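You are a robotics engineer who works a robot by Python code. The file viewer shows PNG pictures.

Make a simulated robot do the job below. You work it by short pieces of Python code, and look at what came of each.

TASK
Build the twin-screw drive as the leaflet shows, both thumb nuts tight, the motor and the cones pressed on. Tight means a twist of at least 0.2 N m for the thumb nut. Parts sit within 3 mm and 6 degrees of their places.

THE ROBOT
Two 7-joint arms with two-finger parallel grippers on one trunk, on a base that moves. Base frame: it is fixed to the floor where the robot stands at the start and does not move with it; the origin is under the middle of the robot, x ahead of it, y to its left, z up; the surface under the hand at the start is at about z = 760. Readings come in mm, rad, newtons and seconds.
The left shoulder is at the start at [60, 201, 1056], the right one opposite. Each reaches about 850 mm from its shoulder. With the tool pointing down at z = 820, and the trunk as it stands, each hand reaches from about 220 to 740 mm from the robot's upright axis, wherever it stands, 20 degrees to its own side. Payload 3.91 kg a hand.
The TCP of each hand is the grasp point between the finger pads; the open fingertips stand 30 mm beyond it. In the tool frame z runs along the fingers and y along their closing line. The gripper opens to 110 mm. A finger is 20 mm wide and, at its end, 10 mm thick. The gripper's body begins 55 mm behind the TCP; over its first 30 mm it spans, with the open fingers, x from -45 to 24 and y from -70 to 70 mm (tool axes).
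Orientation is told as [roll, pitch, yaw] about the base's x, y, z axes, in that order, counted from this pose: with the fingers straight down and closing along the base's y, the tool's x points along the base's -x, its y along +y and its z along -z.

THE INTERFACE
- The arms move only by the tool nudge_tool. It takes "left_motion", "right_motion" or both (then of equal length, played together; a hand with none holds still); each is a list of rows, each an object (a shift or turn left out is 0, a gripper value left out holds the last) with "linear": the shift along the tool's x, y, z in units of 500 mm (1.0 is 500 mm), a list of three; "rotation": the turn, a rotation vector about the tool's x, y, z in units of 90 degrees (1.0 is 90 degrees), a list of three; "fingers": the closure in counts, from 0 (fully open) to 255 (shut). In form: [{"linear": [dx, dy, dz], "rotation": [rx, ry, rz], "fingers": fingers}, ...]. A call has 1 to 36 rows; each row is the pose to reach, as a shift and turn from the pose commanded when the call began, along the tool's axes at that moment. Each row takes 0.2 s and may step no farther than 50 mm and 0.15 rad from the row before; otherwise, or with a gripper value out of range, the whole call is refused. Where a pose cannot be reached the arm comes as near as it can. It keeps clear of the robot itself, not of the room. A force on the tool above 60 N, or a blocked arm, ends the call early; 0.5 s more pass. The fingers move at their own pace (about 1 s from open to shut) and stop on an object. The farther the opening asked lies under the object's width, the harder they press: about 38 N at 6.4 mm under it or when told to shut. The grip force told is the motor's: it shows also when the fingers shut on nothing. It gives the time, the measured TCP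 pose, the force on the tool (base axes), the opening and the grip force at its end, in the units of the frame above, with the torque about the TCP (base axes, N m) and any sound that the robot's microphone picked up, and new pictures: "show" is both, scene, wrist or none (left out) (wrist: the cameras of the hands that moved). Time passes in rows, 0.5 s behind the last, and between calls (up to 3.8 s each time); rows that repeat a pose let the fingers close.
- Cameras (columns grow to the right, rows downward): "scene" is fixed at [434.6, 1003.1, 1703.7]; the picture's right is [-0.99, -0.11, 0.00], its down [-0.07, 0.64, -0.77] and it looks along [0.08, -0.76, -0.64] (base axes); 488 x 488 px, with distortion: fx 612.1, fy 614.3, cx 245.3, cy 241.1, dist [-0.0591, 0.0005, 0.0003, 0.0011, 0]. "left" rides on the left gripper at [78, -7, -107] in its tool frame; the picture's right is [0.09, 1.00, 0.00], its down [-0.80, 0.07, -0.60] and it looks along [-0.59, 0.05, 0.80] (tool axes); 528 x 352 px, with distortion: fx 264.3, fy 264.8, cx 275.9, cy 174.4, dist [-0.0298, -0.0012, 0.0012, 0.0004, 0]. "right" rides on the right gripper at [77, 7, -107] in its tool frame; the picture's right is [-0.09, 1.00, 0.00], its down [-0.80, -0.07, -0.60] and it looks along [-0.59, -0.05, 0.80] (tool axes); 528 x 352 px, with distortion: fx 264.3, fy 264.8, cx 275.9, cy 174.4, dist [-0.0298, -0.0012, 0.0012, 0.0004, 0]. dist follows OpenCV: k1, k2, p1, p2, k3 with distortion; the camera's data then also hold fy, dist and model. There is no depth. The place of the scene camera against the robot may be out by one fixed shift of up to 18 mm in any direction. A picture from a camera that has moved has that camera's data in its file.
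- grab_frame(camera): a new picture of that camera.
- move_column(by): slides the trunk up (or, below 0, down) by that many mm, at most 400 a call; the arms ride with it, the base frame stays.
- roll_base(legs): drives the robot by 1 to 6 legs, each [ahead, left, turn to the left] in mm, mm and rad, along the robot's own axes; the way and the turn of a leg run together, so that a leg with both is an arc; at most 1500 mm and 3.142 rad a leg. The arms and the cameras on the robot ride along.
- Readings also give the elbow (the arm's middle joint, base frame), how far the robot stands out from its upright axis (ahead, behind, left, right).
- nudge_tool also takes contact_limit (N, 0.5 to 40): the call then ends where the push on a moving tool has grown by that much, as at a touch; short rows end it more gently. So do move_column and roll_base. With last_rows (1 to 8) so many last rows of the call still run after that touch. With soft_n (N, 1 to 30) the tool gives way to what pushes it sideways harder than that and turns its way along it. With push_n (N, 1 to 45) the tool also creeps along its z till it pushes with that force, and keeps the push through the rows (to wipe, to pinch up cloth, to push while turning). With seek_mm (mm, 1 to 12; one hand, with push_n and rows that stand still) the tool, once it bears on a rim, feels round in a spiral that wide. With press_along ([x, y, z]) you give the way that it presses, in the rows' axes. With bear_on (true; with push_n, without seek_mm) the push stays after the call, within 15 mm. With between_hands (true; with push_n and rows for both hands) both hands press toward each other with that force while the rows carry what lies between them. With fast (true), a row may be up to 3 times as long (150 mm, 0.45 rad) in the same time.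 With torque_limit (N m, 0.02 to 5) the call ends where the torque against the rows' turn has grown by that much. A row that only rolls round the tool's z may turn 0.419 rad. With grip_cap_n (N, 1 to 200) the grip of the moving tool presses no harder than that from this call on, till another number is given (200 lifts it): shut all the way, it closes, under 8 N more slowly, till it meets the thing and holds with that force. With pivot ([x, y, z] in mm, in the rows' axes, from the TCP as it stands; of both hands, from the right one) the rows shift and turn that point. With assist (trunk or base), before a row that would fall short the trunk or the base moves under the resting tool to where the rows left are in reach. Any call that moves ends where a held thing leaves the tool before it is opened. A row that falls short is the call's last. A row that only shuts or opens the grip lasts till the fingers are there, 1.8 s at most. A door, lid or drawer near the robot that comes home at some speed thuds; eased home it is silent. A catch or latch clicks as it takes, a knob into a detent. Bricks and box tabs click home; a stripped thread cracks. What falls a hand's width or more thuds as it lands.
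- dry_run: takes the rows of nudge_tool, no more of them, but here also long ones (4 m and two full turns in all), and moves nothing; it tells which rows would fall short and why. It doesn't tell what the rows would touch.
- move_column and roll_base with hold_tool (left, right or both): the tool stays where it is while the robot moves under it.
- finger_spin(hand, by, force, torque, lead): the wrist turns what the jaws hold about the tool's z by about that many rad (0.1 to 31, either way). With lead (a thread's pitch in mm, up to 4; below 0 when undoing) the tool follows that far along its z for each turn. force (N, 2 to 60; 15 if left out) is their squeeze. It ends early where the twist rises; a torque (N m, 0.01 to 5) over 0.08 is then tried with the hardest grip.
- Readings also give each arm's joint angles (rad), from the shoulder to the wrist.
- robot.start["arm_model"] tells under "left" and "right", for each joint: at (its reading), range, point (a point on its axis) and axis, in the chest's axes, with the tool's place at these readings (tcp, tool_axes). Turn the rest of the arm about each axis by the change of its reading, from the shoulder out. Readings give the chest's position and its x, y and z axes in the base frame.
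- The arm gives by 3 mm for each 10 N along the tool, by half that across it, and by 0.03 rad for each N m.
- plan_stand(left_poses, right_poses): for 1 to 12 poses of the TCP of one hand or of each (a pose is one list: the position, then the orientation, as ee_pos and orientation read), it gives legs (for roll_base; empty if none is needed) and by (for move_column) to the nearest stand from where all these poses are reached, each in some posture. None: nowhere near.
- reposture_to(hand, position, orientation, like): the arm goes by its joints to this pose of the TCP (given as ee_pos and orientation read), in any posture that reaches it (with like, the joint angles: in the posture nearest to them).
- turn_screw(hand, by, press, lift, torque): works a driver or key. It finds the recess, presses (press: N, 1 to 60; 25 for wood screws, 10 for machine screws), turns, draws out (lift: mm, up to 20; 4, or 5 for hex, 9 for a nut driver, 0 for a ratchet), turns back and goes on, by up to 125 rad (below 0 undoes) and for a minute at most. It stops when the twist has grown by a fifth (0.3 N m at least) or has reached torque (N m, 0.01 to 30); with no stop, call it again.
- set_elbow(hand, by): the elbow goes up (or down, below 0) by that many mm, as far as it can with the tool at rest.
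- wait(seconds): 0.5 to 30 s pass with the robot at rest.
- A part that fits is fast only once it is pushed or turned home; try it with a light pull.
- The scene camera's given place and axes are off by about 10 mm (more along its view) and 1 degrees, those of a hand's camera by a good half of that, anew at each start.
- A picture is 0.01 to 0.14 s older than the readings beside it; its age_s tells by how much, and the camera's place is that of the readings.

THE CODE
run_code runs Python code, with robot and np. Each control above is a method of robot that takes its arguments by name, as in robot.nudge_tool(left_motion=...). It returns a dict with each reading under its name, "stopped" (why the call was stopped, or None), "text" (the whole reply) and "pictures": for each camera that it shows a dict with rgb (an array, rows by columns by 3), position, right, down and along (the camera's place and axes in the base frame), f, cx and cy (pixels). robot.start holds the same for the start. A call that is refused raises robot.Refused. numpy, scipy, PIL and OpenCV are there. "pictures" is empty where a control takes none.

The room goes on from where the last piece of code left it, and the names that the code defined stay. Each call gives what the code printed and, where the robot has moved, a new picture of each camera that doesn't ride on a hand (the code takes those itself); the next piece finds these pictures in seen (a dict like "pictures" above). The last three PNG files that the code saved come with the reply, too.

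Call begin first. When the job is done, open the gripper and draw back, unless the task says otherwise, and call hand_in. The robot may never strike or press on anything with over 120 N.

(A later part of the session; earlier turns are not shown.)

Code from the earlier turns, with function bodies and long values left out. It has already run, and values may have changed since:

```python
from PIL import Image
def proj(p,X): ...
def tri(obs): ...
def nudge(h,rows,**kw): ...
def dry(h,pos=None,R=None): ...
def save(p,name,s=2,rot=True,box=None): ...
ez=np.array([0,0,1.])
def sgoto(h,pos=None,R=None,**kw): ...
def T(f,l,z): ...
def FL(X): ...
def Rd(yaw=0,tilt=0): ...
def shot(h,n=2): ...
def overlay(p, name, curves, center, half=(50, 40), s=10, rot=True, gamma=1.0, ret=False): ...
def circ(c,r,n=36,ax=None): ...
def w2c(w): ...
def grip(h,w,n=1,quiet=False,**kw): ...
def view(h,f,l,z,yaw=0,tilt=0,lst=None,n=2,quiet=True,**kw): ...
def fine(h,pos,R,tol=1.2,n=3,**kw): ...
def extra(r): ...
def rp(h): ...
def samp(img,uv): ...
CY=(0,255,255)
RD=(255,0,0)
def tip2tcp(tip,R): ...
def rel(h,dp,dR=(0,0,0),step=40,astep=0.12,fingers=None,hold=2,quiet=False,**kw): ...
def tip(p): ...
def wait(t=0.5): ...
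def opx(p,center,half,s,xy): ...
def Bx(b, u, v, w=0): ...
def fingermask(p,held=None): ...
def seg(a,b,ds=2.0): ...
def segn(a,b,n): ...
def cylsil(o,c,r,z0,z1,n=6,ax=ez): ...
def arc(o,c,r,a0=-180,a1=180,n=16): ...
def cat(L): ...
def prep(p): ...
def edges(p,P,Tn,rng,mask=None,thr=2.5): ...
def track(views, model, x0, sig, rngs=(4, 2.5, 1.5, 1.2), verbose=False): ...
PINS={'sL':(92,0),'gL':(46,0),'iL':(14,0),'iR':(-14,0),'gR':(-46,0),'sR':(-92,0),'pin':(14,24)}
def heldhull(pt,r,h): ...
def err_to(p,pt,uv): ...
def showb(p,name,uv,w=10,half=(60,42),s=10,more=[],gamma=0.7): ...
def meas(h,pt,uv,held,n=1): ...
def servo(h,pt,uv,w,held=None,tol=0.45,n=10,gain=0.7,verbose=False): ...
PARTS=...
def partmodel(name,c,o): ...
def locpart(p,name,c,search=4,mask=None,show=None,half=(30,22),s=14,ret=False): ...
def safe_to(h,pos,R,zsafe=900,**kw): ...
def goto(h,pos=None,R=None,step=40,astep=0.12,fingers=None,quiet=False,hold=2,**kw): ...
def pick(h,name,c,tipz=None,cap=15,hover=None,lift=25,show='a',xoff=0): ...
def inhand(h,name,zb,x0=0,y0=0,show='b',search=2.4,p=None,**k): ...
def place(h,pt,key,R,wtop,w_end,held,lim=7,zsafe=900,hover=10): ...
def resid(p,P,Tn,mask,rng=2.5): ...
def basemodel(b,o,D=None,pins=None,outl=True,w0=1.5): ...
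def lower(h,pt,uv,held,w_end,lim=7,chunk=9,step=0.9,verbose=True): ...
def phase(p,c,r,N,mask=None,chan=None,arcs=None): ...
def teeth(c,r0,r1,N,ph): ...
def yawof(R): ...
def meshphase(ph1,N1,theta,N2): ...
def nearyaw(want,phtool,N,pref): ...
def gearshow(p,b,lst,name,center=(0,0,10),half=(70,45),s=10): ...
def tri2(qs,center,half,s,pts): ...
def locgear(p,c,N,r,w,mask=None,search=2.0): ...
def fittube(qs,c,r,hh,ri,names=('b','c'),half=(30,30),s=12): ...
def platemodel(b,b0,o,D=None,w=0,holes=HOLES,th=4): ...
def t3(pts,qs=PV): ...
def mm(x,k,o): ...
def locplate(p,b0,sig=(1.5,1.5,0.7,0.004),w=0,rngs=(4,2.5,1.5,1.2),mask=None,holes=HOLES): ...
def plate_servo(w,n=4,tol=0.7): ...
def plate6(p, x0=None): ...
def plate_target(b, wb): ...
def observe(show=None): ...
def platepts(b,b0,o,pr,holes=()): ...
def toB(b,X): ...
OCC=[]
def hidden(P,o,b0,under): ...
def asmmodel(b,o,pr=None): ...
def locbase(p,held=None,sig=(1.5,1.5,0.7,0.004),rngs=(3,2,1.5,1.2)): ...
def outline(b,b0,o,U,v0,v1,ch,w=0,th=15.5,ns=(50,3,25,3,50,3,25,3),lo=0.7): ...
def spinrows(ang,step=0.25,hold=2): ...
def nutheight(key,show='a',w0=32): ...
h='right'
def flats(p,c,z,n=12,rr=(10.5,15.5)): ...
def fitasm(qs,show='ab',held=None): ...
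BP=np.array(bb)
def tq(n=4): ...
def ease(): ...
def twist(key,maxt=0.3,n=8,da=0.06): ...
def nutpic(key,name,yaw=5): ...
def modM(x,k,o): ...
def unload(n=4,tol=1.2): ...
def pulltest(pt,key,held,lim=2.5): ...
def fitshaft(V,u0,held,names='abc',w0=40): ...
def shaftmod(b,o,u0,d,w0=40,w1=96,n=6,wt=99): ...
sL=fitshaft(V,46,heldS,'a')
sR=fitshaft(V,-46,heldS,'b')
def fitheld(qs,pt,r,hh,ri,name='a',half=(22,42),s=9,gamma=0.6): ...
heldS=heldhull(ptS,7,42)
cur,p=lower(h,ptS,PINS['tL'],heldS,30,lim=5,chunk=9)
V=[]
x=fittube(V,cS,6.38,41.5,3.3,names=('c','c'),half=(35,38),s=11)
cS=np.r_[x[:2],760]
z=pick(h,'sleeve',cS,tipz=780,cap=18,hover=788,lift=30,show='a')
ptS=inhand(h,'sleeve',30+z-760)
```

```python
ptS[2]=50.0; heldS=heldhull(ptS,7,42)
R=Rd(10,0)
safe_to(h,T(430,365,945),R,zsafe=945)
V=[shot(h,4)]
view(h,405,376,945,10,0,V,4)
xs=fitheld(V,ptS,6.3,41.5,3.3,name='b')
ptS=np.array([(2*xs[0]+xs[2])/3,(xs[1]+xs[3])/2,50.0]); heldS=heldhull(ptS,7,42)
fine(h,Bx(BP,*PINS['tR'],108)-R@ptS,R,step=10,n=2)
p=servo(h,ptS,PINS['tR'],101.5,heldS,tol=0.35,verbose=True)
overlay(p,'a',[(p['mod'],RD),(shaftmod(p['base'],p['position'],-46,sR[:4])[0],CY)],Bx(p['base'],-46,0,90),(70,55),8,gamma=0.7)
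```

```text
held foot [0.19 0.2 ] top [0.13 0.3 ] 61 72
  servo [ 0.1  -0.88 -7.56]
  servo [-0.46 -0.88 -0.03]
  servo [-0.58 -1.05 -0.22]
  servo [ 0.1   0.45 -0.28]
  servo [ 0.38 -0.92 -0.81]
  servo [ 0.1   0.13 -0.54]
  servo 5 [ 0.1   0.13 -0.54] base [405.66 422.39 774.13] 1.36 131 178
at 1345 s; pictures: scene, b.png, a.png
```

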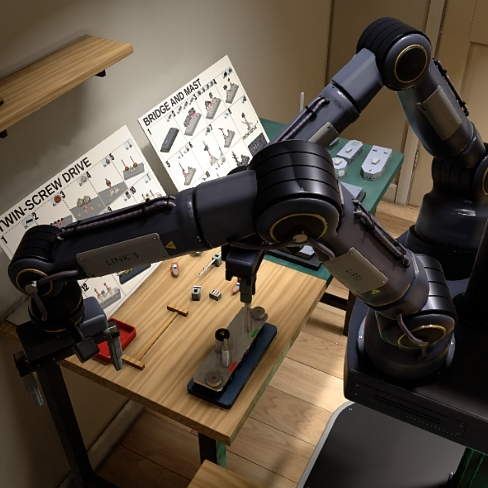

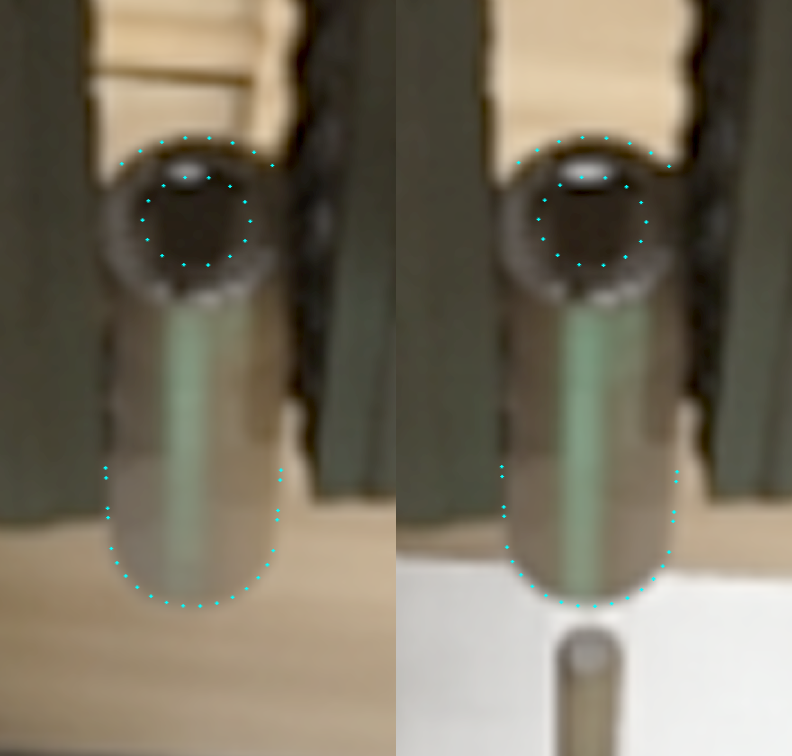

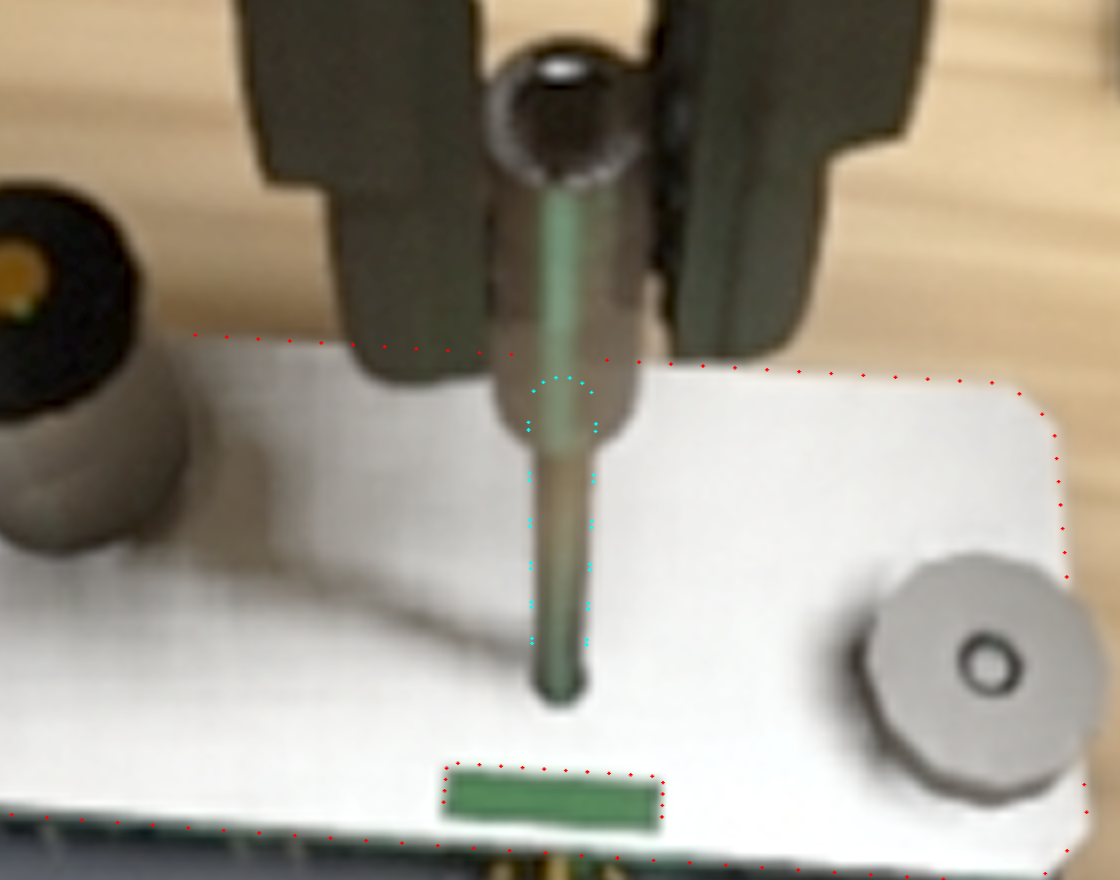

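```python
cur,p=lower(h,ptS,PINS['tR'],heldS,30,lim=5,chunk=9)
overlay(p,'a',[(p['mod'],RD)],Bx(p['base'],-46,0,60),(70,55),8,gamma=0.7)
```

```text
at [-0.47 -0.39 93.58] F [-0.28 -0.11 -0.4 ] 
   at [-0.19 -0.56 83.5 ] F [-0.38 -0.91  0.9 ] 
   at [ 0.35 -1.06 74.14] F [-1.04 -0.1   0.2 ] 
   at [ 0.65 -1.09 65.71] F [-1.   -0.19 -0.5 ] 
   at [ 0.45 -1.03 55.95] F [0.63 0.58 0.7 ] 
   at [ 0.52 -0.8  48.11] F [-0.54  0.53  1.2 ] 
   at [ 0.29 -0.85 37.85] F [-0.71  0.14  0.4 ] 
   at [ 0.2  -0.37 31.97] F [-0.14 -0.71 -0.3 ] STOP
at 1364 s; pictures: scene, a.png
```

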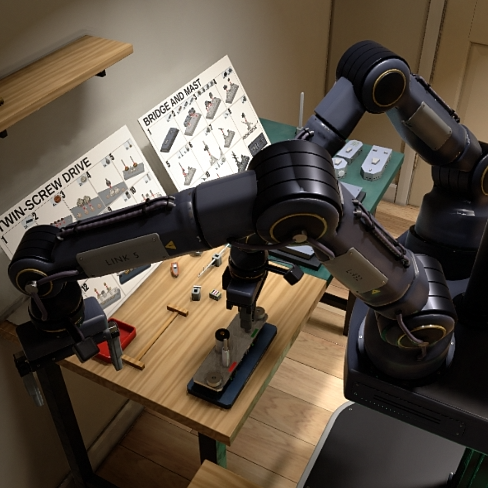

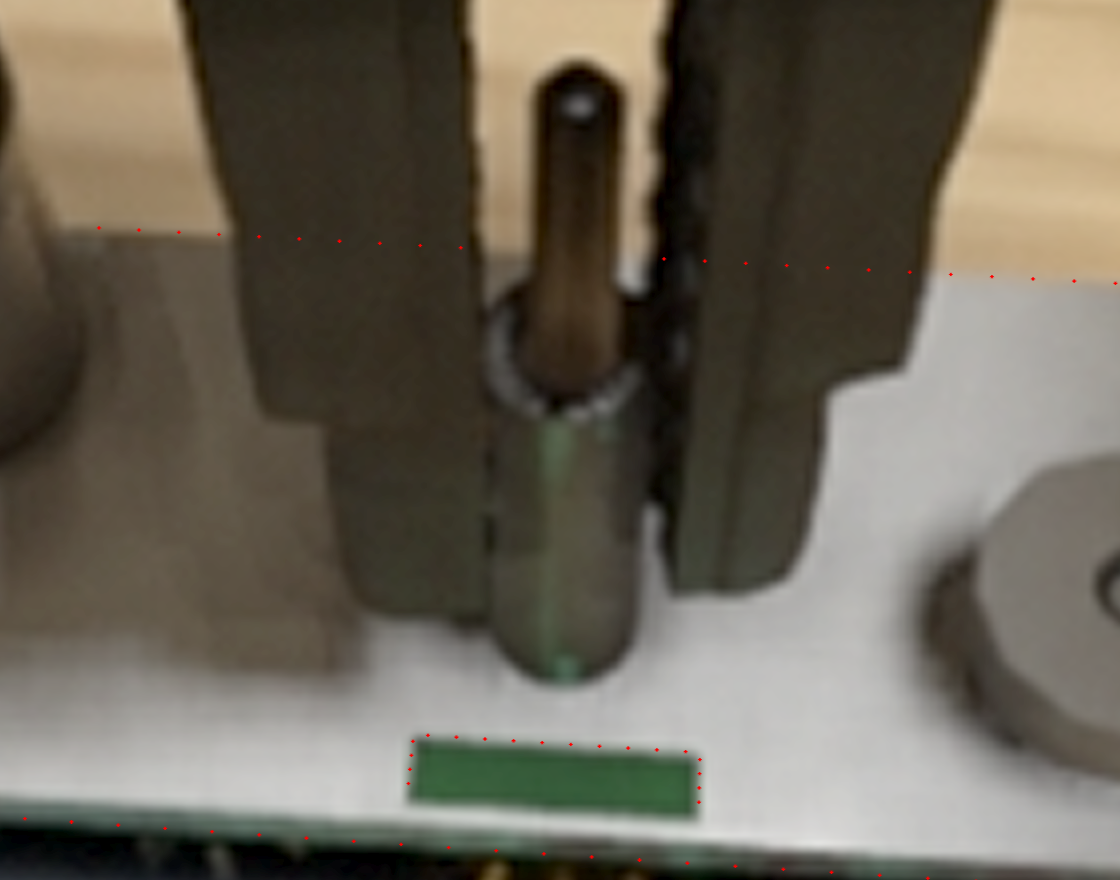

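```python
r=nudge(h,[{}]*6,push_n=3); rp(h); print(meas(h,ptS,PINS['tR'],heldS)[0])
grip(h,22,n=2)
r=rel(h,[0,0,80],step=10,contact_limit=4,quiet=True)
OCC.append((-46,0,6.5,30,72))
goto(h,T(470,300,940),Rd(0,0),step=25,quiet=True,fingers=w2c(60))
V=[]
view(h,545,167,850,0,0,V,4)
view(h,525,150,830,50,15,V,4)
view(h,525,185,830,-50,15,V,4)
cP=T(523,167,760)
for q,n in zip(V,'abc'): overlay(q,n,[],cP+10*ez,(55,45),10,gamma=0.7)
```

```text
right t 1365.9 fl [405.48 375.22 856.5 ] rpy [ 0.11 -0.11 10.23] Fm [-1.31  0.35  2.81] T [0.08 0.05 0.03] w 11.8 gf 18.5 
[ 0.27 -0.46 31.8 ]
right t 1367.3 fl [405.78 375.56 856.1 ] rpy [-0.11  0.   10.23] Fm [-0.39  0.08  0.05] T [-0.01  0.01 -0.01] w 22.0 gf 0.0
at 1380 s; pictures: scene, a.png, b.png, c.png
```

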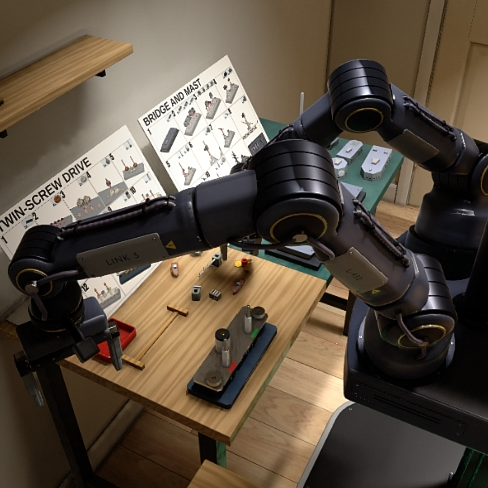

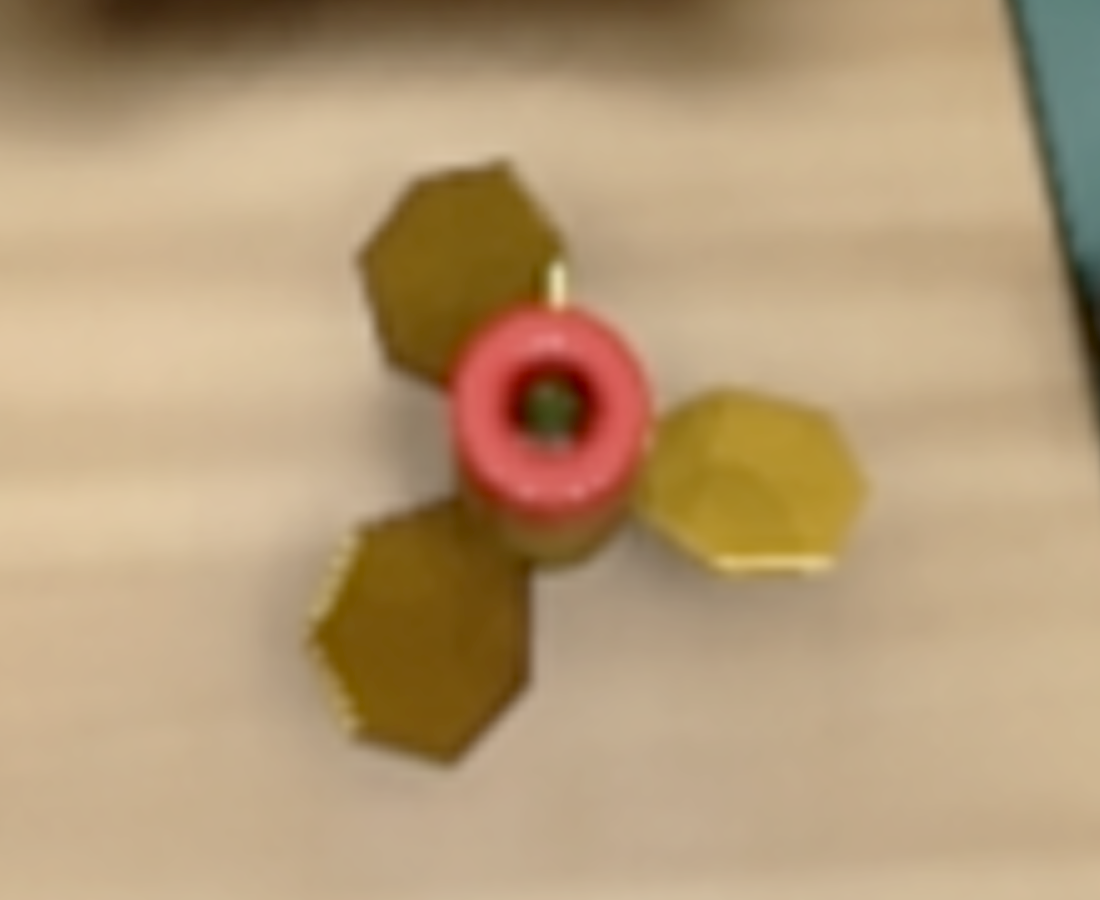

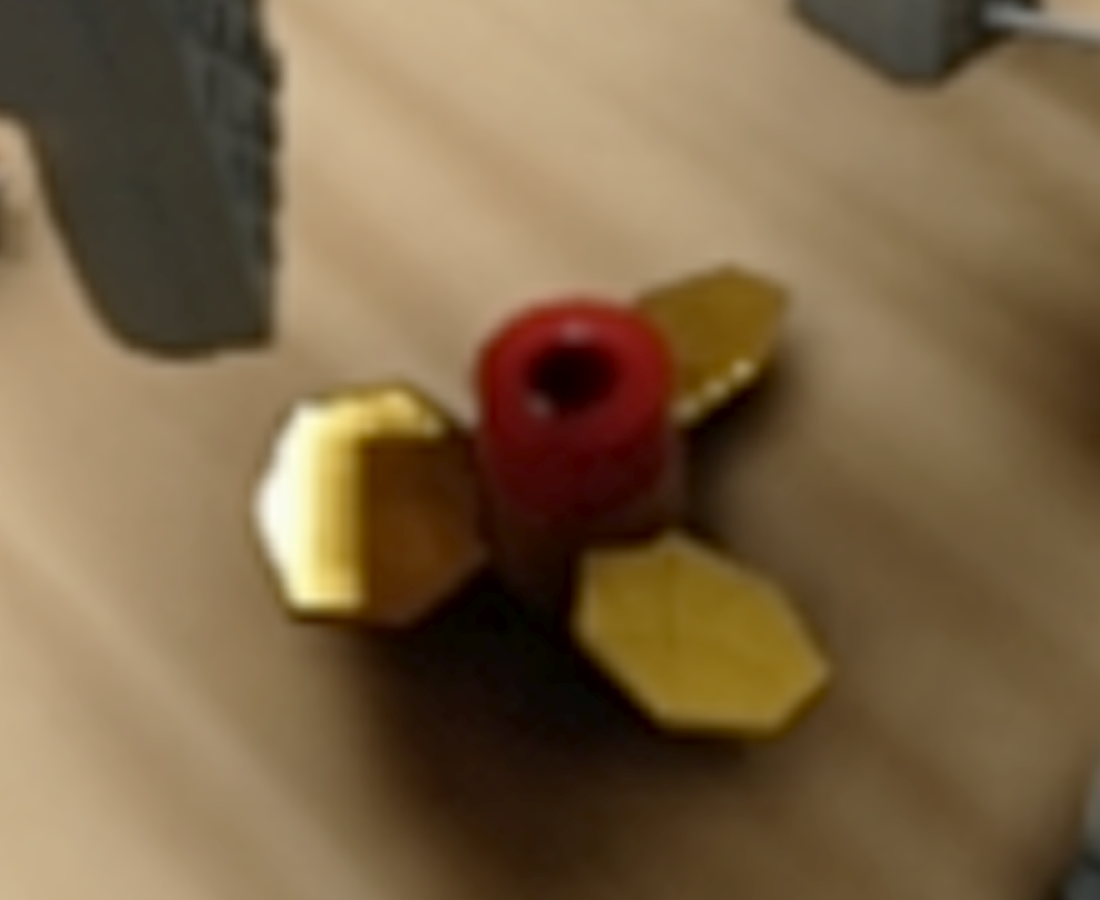

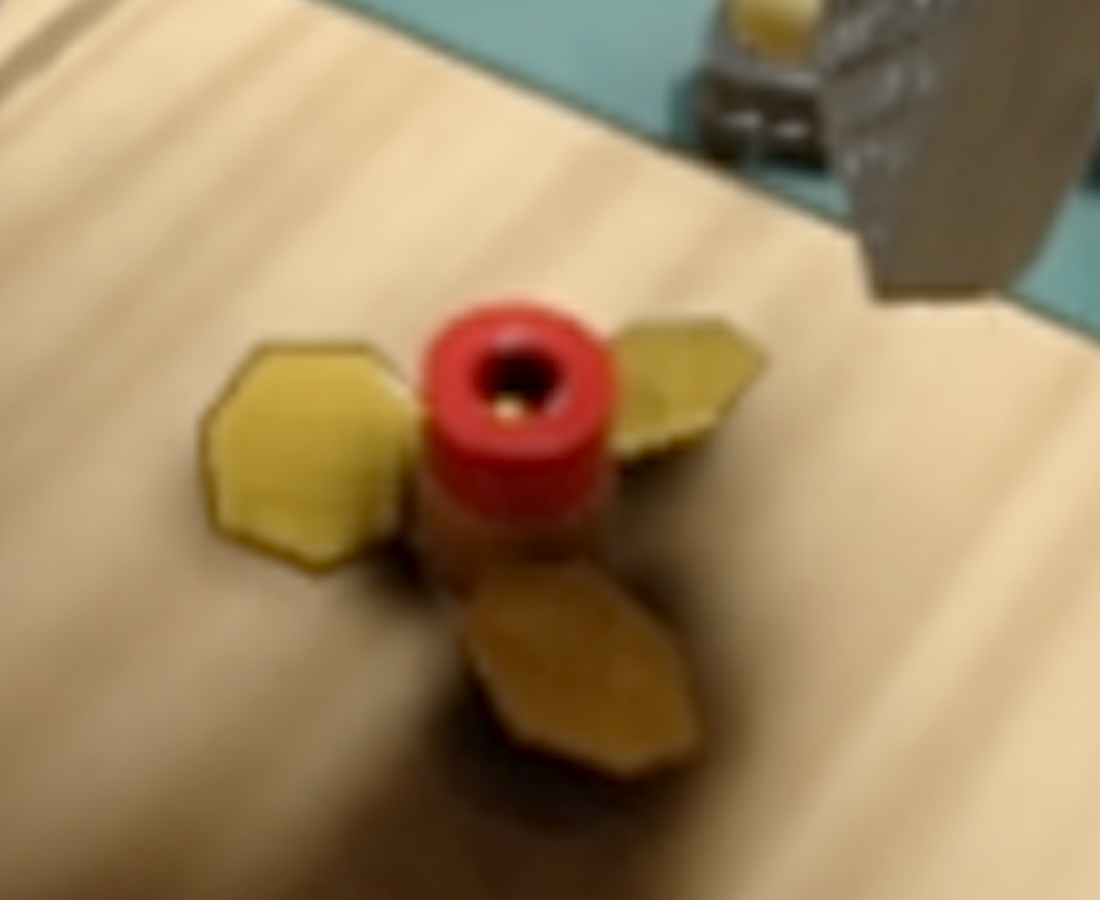

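```python
def modP(x,k,o):
    cc=np.r_[x[:2],760]+x[6+3*k:9+3*k]
    return cat([arc(o,cc+ez*x[3],x[2],-90,90,16),arc(o,cc+ez*x[3],x[4],-180,180,14),arc(o,cc+ez*x[5],x[2],110,250,10)]+cylsil(o,cc,x[2],x[5]+1,x[3]-1,4))
c0=tri([V[0],V[1],V[2]],None) if False else None
x,info=track([(q,fingermask(q)) for q in V],modP,np.r_[cP[:2],7.4,20,3.3,11,np.zeros(9)],np.r_[2,2,1,2,1,2,np.ones(9)*.5],(4,3,2,1.5,1.2))
print(FL(np.r_[x[:2],760]),x[2:],info['inl'],info['n'],info['sd'][:6])
ims=[overlay(q,None,[(modP(x,k,q['position'])[0],CY)],cP+12*ez,(22,25),11,gamma=0.7) for k,q in enumerate(V)]
Image.fromarray(np.hstack(ims)).save('a.png'); xP=x
q=view(h,545,167,815,0,42,None,4)
overlay(q,'b',[],cP+10*ez,(55,40),10,gamma=0.7); print(FL(q['position']))
```

```text
[524.08 165.97 760.  ] [  8.28  17.55   4.46   9.35   4.77  -2.46 -20.5   -0.89  -0.01  -0.31   0.24   0.05   0.12] 60 89 [0.69 0.47 0.12 0.74 0.12 0.79]
[409.97 175.68 844.5 ]
at 1383 s; pictures: scene, a.png, b.png
```

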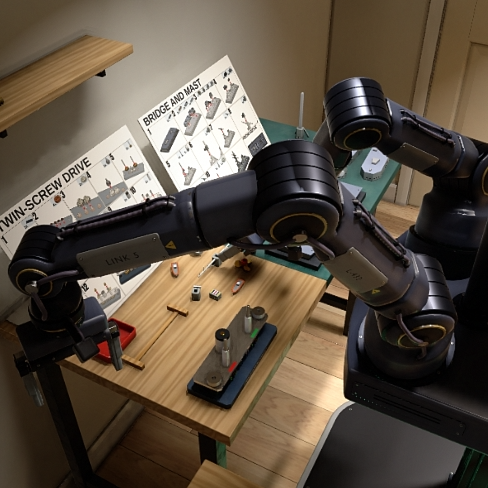

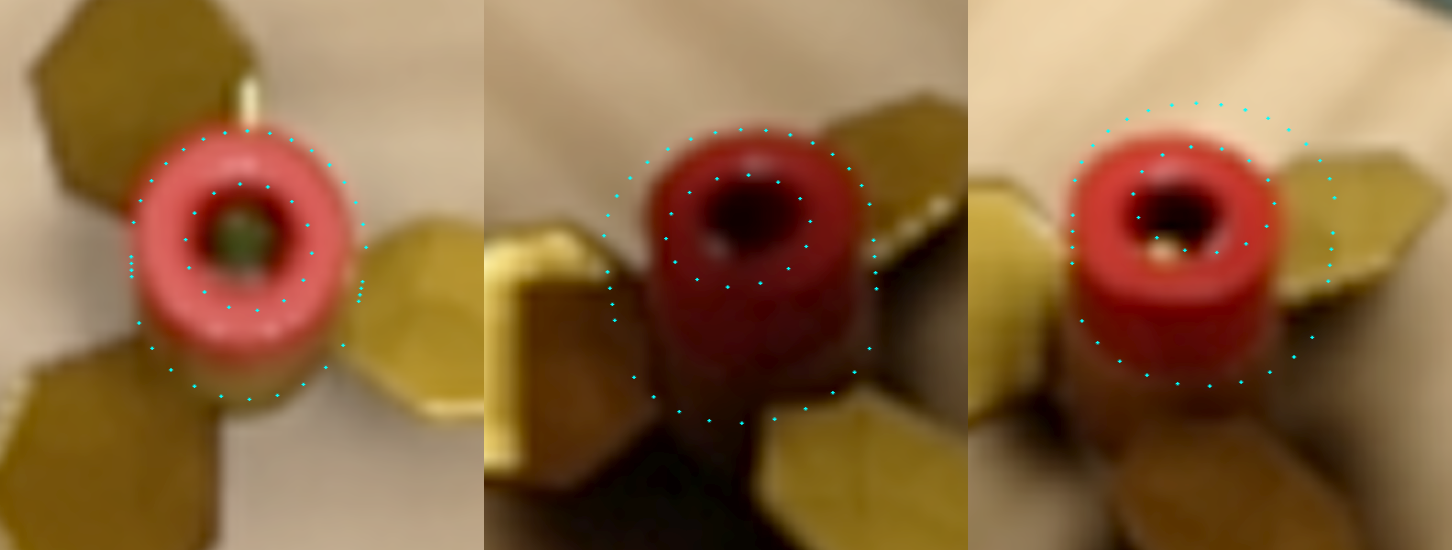

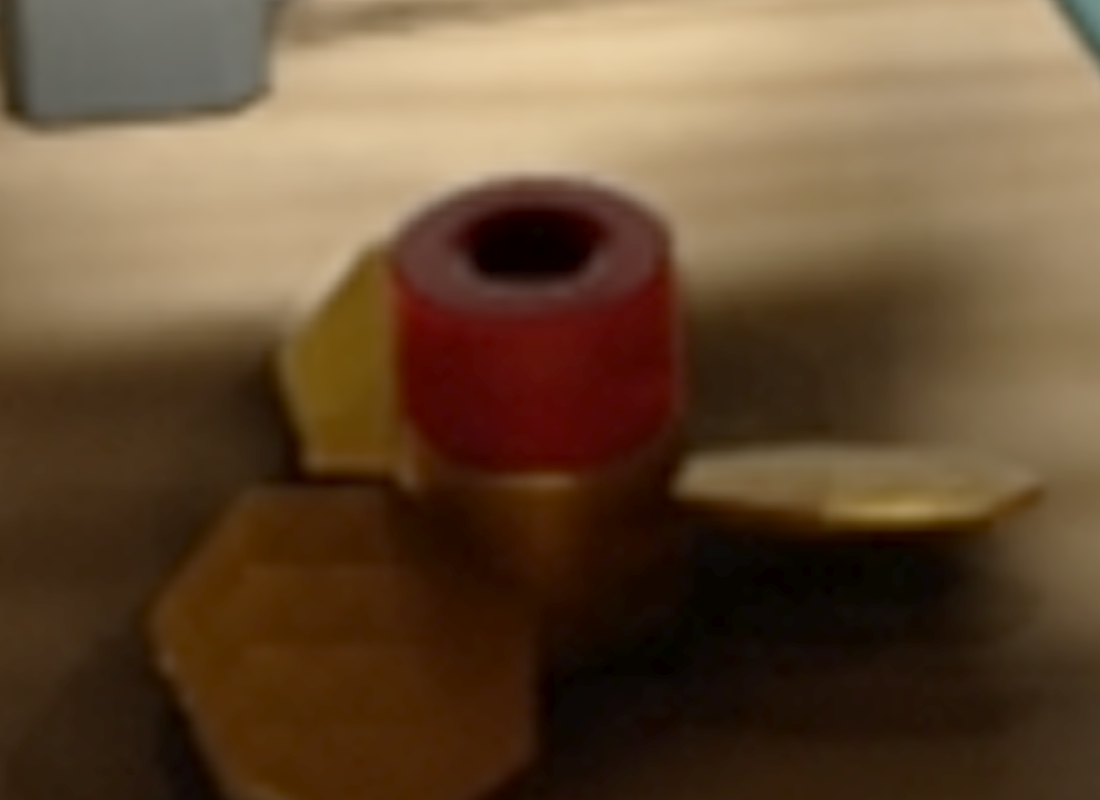

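```python
def opix(p,center,half,s,xy): return proj(p,center)-(np.array(xy,float)-np.array(half)*s)/s
```

```text
at 1383 s; pictures: none, as the robot has not moved
```

```python
C=cP+10*ez
o=lambda k,xy: (V[k],opix(V[k],C,(55,45),10,xy))
oq=lambda xy: (q,opix(q,C,(55,40),10,xy))
X,e=tri([o(0,(551,408)),o(1,(573,372)),o(2,(519,378)),oq((532,243))]); print('top',FL(X),e); XP=X
# blade tips
for nm,obs in dict(right=[o(0,(868,487)),o(1,(829,668)),o(2,(767,357)),oq((1043,487))],far=[o(0,(418,182)),o(2,(200,432))],rightedge=[o(0,(725,570)),o(2,(640,455)),oq((825,515))],rightedge2=[o(0,(725,388)),o(1,(668,533)),o(2,(640,320))]).items():
    X,e=tri(obs); d=FL(X)-FL(XP); print(nm,FL(X),'r',np.hypot(*d[:2]),'ang',np.degrees(np.arctan2(d[1],d[0])),e)
ims=[]
for k,pp in enumerate([V[2],q]):
    cc=np.r_[XP[:2],760]
    ims.append(overlay(pp,None,[(circ(cc+ez*(XP[2]-760),7,30),CY),(circ(cc+ez*11,7.4,30),RD),(circ(cc,7.4,30),CY)],cc+10*ez,(28,30),12,gamma=0.55))
Image.fromarray(np.hstack(ims)).save('a.png')
```

```text
top [525.13 167.08 776.47] [array([0.3, 1.6]), array([0.7, 0.1]), array([-0.8,  0.1]), array([-0.4, -1.2])]
right [520.99 143.47 763.98] r 23.973861973089413 ang -99.93649135370121 [array([0.1, 1.4]), array([ 5.9, -5.6]), array([4. , 4.1]), array([-0.4, -0. ])]
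far [547.77 174.96 762.66] r 23.980849228228497 ang 19.190390357297698 [array([0.3, 1. ]), array([-0.9, -0.5])]
rightedge [518.27 155.85 763.47] r 13.155697752180572 ang -121.41431029752822 [array([1.9, 4.2]), array([-3.9,  1.7]), array([ 2. , -4.4])]
rightedge2 [523.76 154.42 772.38] r 12.735778194119929 ang -96.17344978363374 [array([ 0.1, -2.6]), array([-1.3,  0.8]), array([0.9, 0.6])]
at 1383 s; pictures: a.png
```

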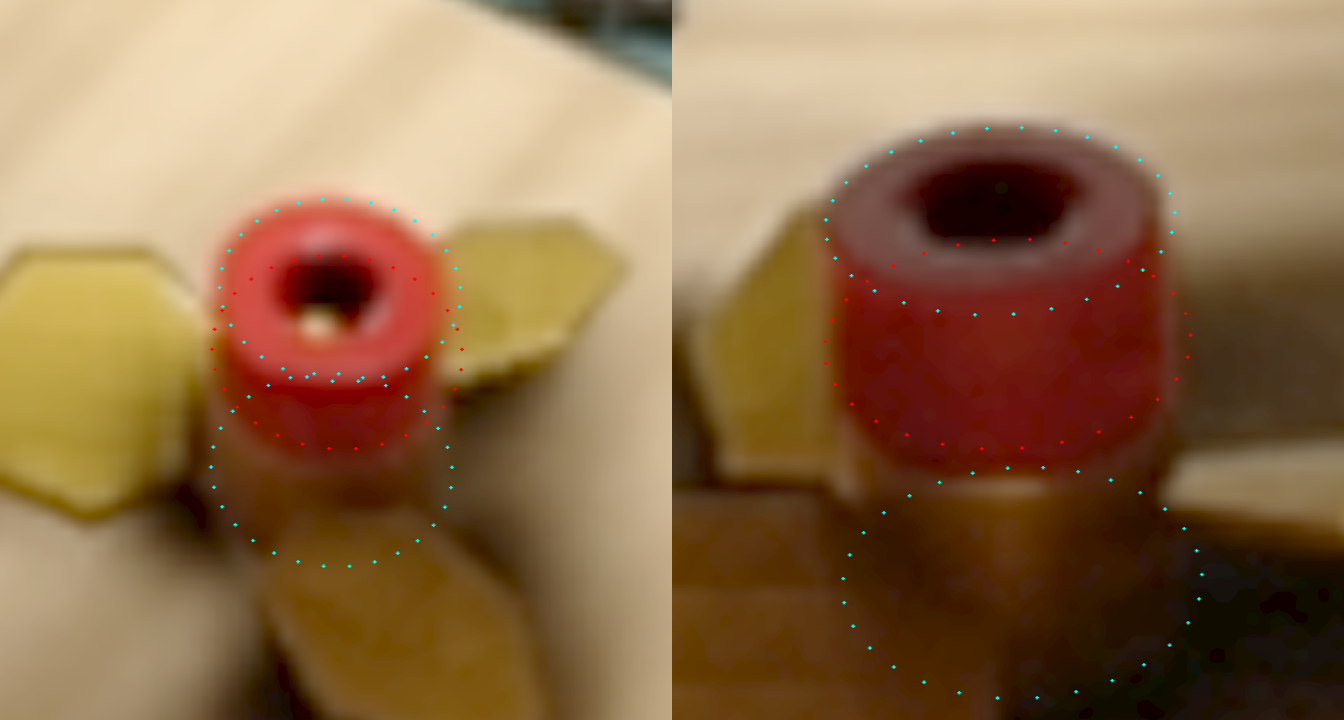

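```python
VV=V+[q]
def modP(x,k,o):
    cc=np.r_[x[:2],760]+x[6+3*k:9+3*k]
    return cat([arc(o,cc+ez*x[3],x[2],-90,90,16),arc(o,cc+ez*x[3],x[4],-180,180,14),arc(o,cc+ez*x[5],x[2],120,240,8),arc(o,cc+ez*x[3],x[2],120,240,8)]+cylsil(o,cc,x[2],x[5]+1,x[3]-1,4))
x,info=track([(pp,fingermask(pp)) for pp in VV],modP,np.r_[XP[:2],6.7,17.3,3.3,9,np.zeros(12)],np.r_[1,1,.3,1,.4,1,np.ones(12)*.5],(2,1.5,1.5,1.2))
print(FL(np.r_[x[:2],760]),x[2:],info['inl'],info['n'],info['sd'][:6])
ims=[overlay(pp,None,[(modP(x,k,pp['position'])[0],CY)],np.r_[x[:2],772],(18,22),10,gamma=0.7) for k,pp in enumerate(VV)]
Image.fromarray(np.hstack(ims)).save('a.png'); xP=x
```

```text
[525.4  167.13 760.  ] [ 6.87 16.42  3.04  8.95 -1.07 -0.06 -0.09 -0.06 -0.31 -0.25  0.31  0.11  0.01  0.09  0.19  0.17] 159 176 [0.5  0.34 0.04 0.5  0.06 0.53]
at 1383 s; pictures: a.png
```

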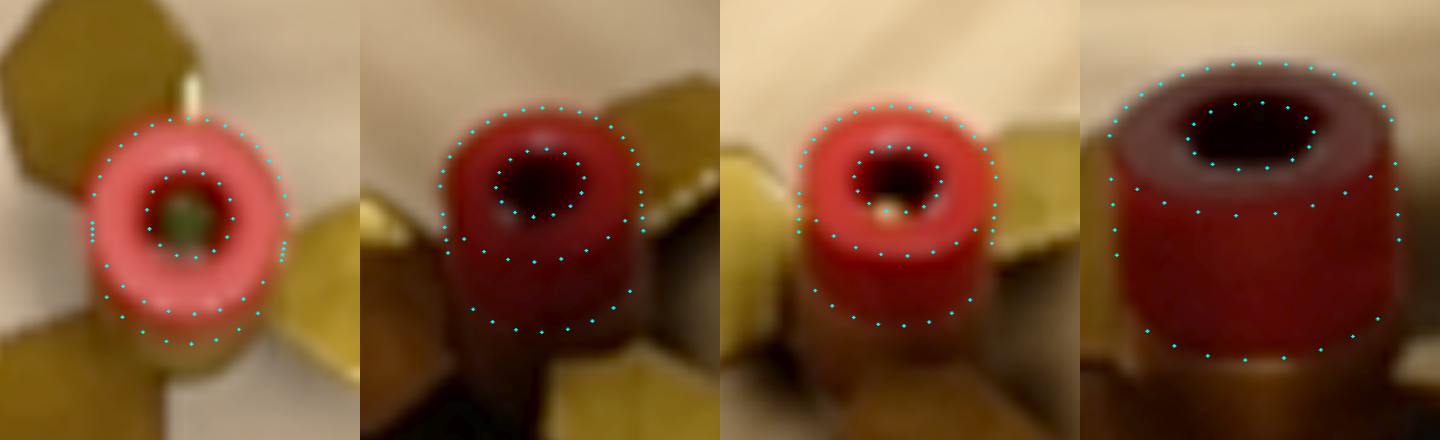

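```python
PARTS['prop']={'arcs':[(6.9,17,-90,90,16),(3.1,17,-180,180,14),(6.9,9.5,120,240,8),(6.9,17,120,240,8)],'cyl':[(6.9,10.5,16,3)],'h':17,'r':7}
cP=np.r_[xP[:2],760]
goto(h,T(535,167,850),Rd(0,10),step=15,quiet=True)
sgoto(h,np.r_[cP[:2],825],Rd(0,0),fingers=w2c(28),step=10)
z=pick(h,'prop',cP,tipz=770.3,cap=15,hover=780,lift=25,show='a')
ptP=inhand(h,'prop',30+z-760)
p=shot(h,3); overlay(p,'c',[],p['tcp']+p['R']@ptP,(60,50),9,gamma=0.7)
```

```text
right t 1386.5 fl [524.22 169.22 824.  ] rpy [-0.34  0.11 -0.32] Fm [ 0.07 -0.09  0.22] T [-0.01 -0.03  0.04] w 36.0 gf 0.1 
   prop [523.79 167.26 760.  ] 38 / 50
   prop [523.47 167.63 760.  ] 37 / 49
   off [-0.64  0.23  0.  ]
right t 1391.8 fl [524.78 168.91 800.1 ] rpy [-0.46  0.11 -0.43] Fm [ 0.11 -0.04  0.88] T [-0.03 -0.01  0.02] w 12.8 gf 11.4 
   tip z 771.8455063729982 771.6195818037309 770.1
right t 1393.7 fl [524.6  168.29 825.8 ] rpy [-0.06  0.   -0.26] Fm [-0.29  0.15  0.03] T [ 0.02  0.03 -0.01] w 12.7 gf 11.7 
   prop [524.38 168.38 785.08] 27 / 40
   in hand [ 0.58  0.04 41.42]
at 1394 s; pictures: scene, a.png, b.png, c.png
```

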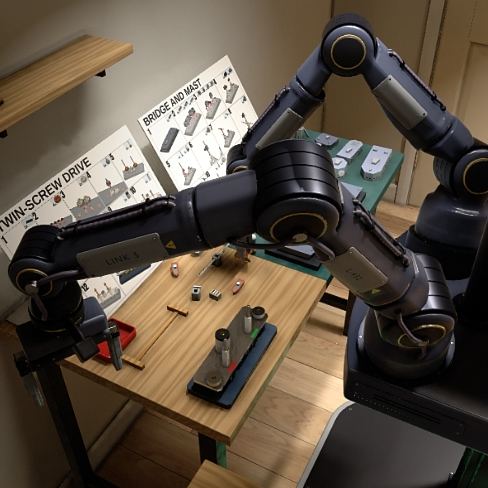

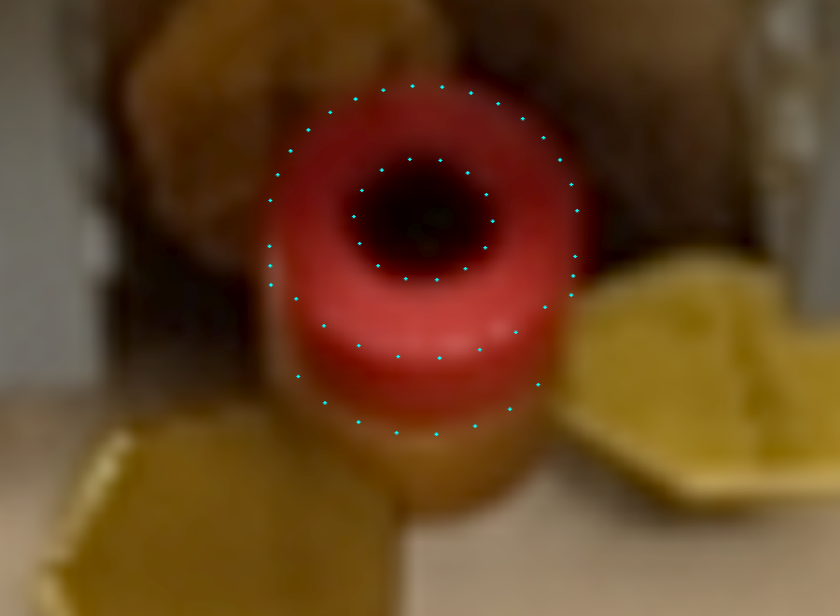

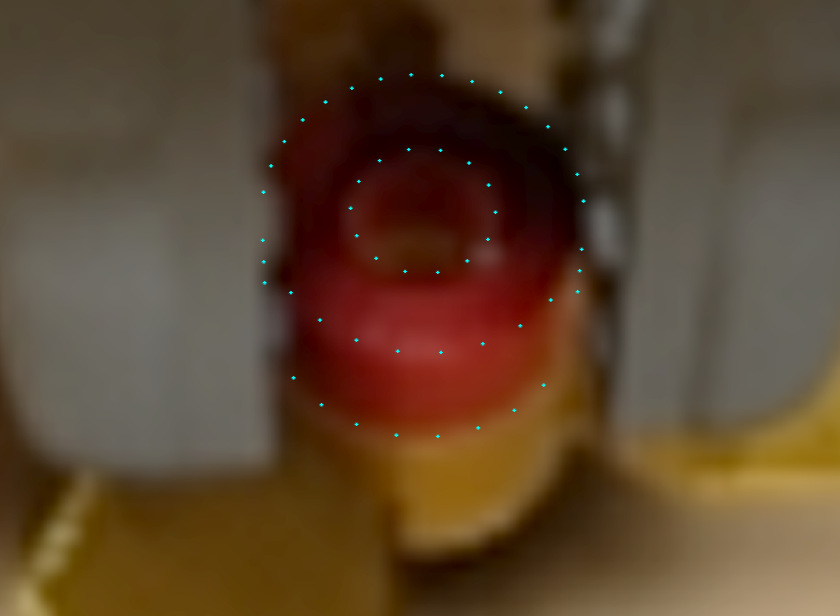

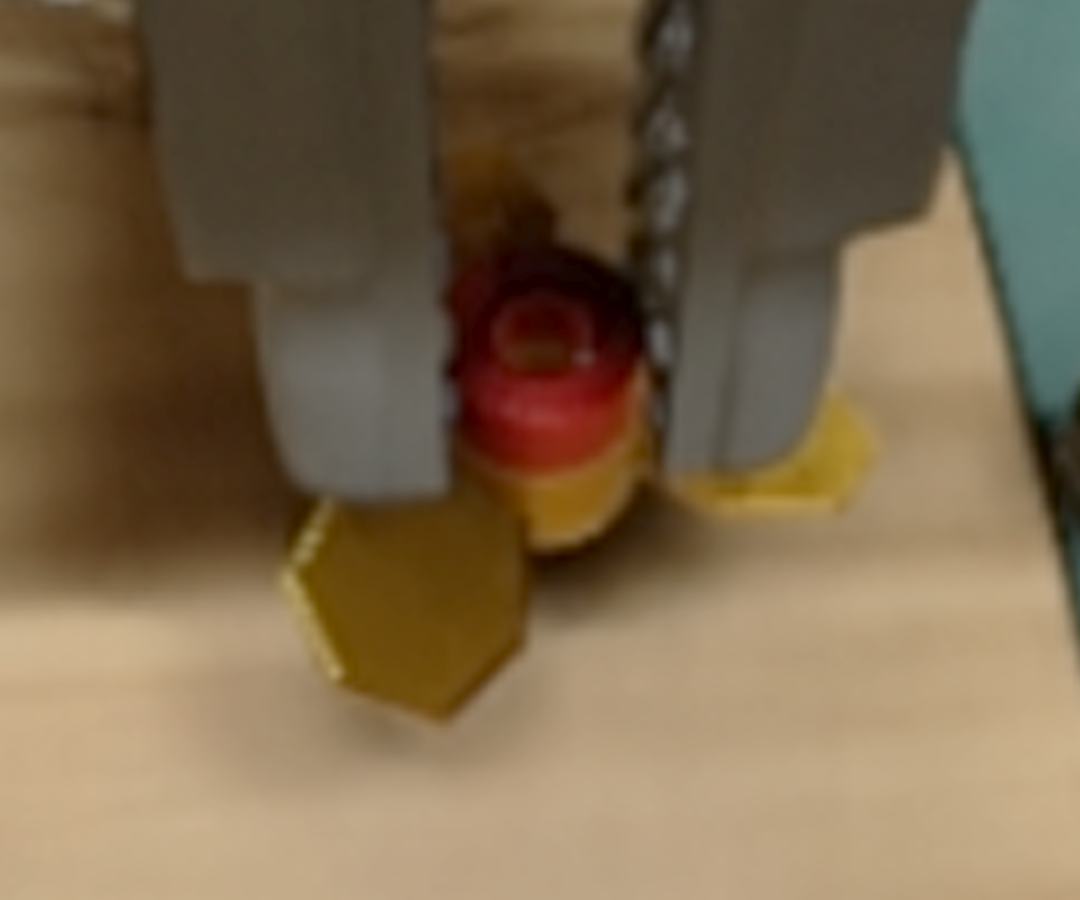

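```python
def prophull(pt): return np.r_[circ(pt,25,16),circ(np.array(pt)-[0,0,9],25,16)]
heldP=prophull(ptP)
R=Rd(10,0)
safe_to(h,T(404,468,940),R,zsafe=940)
V=[shot(h,4)]
pts=[inhand(h,'prop',ptP[2],ptP[0],show='b',search=1.2,p=V[0])]
ptP=(ptP+pts[0])/2; heldP=prophull(ptP)
b=locbase(V[0],heldP); print(b,V[0]['info']['inl'],V[0]['info']['n'])
fine(h,Bx(BP,*PINS['tL'],108)-R@ptP,R,step=10,n=2)
p=servo(h,ptP,PINS['tL'],101.5,heldP,tol=0.35,verbose=True)
overlay(p,'a',[(p['mod'],RD),(shaftmod(p['base'],p['position'],46,sL[:4],w0=74)[0],CY),(circ(p['tcp']+p['R']@ptP,7.3,24),CY)],Bx(p['base'],46,0,90),(70,55),8,gamma=0.7)
```

```text
prop [403.27 469.25 900.44] 18 / 23
   in hand [ 0.62  0.12 41.42]
[404.68 422.37 774.58   0.02] 137 182
  servo [-0.06 -0.38 -6.55]
  servo [-1.14 -0.59  0.12]
  servo [-1.08 -0.7   0.13]
  servo [ 0.63 -0.27  0.05]
  servo [-0.07 -0.    0.95]
  servo 4 [-0.07 -0.    0.95] base [404.2  423.25 773.59] 1.33 135 164
at 1404 s; pictures: scene, b.png, a.png
```

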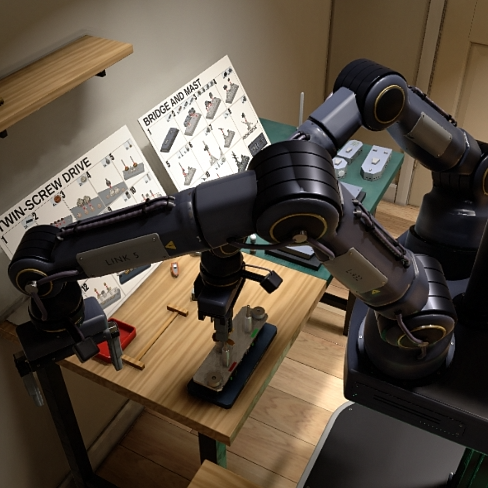

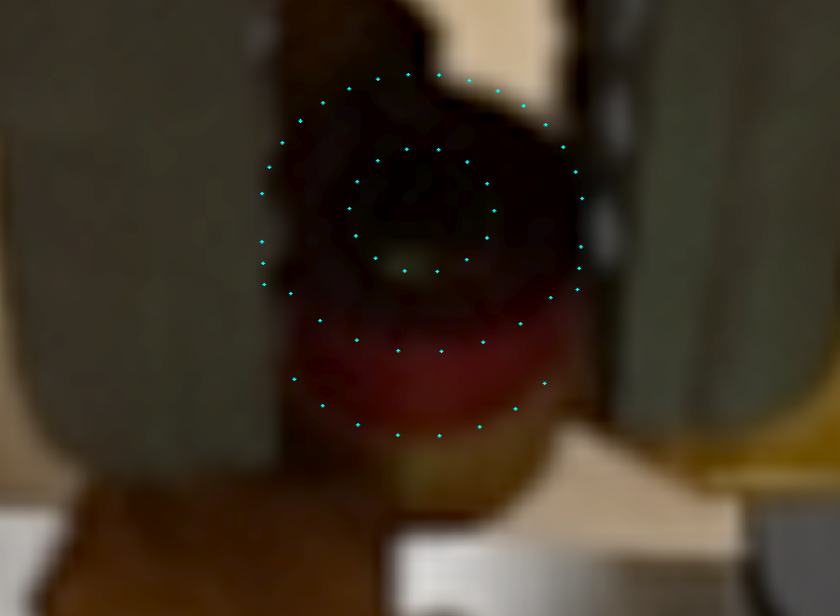

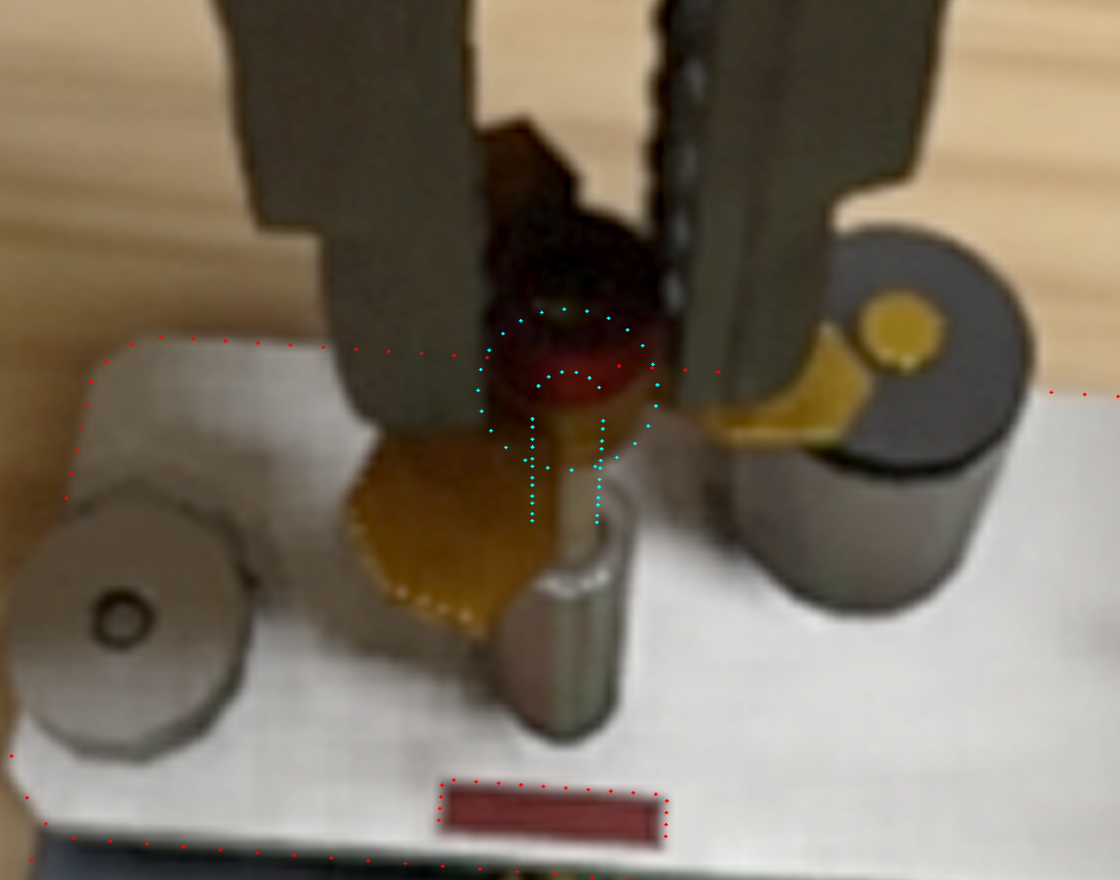

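```python
cur,p=lower(h,ptP,PINS['tL'],heldP,71.5,lim=4,chunk=8,step=0.8)
overlay(p,'a',[(p['mod'],RD)],Bx(p['base'],46,0,75),(70,55),8,gamma=0.6)
```

```text
at [-0.05  0.3  93.6 ] F [-0.07 -0.35  0.3 ] 
   at [ 0.26  0.23 84.13] F [0.09 0.04 0.7 ] 
   at [ 0.11  0.57 77.12] F [ 0.21 -0.78 -0.1 ] 
   at [ 0.12  0.33 71.95] F [ 0.11 -0.28  0.1 ] STOP
at 1414 s; pictures: scene, a.png
```

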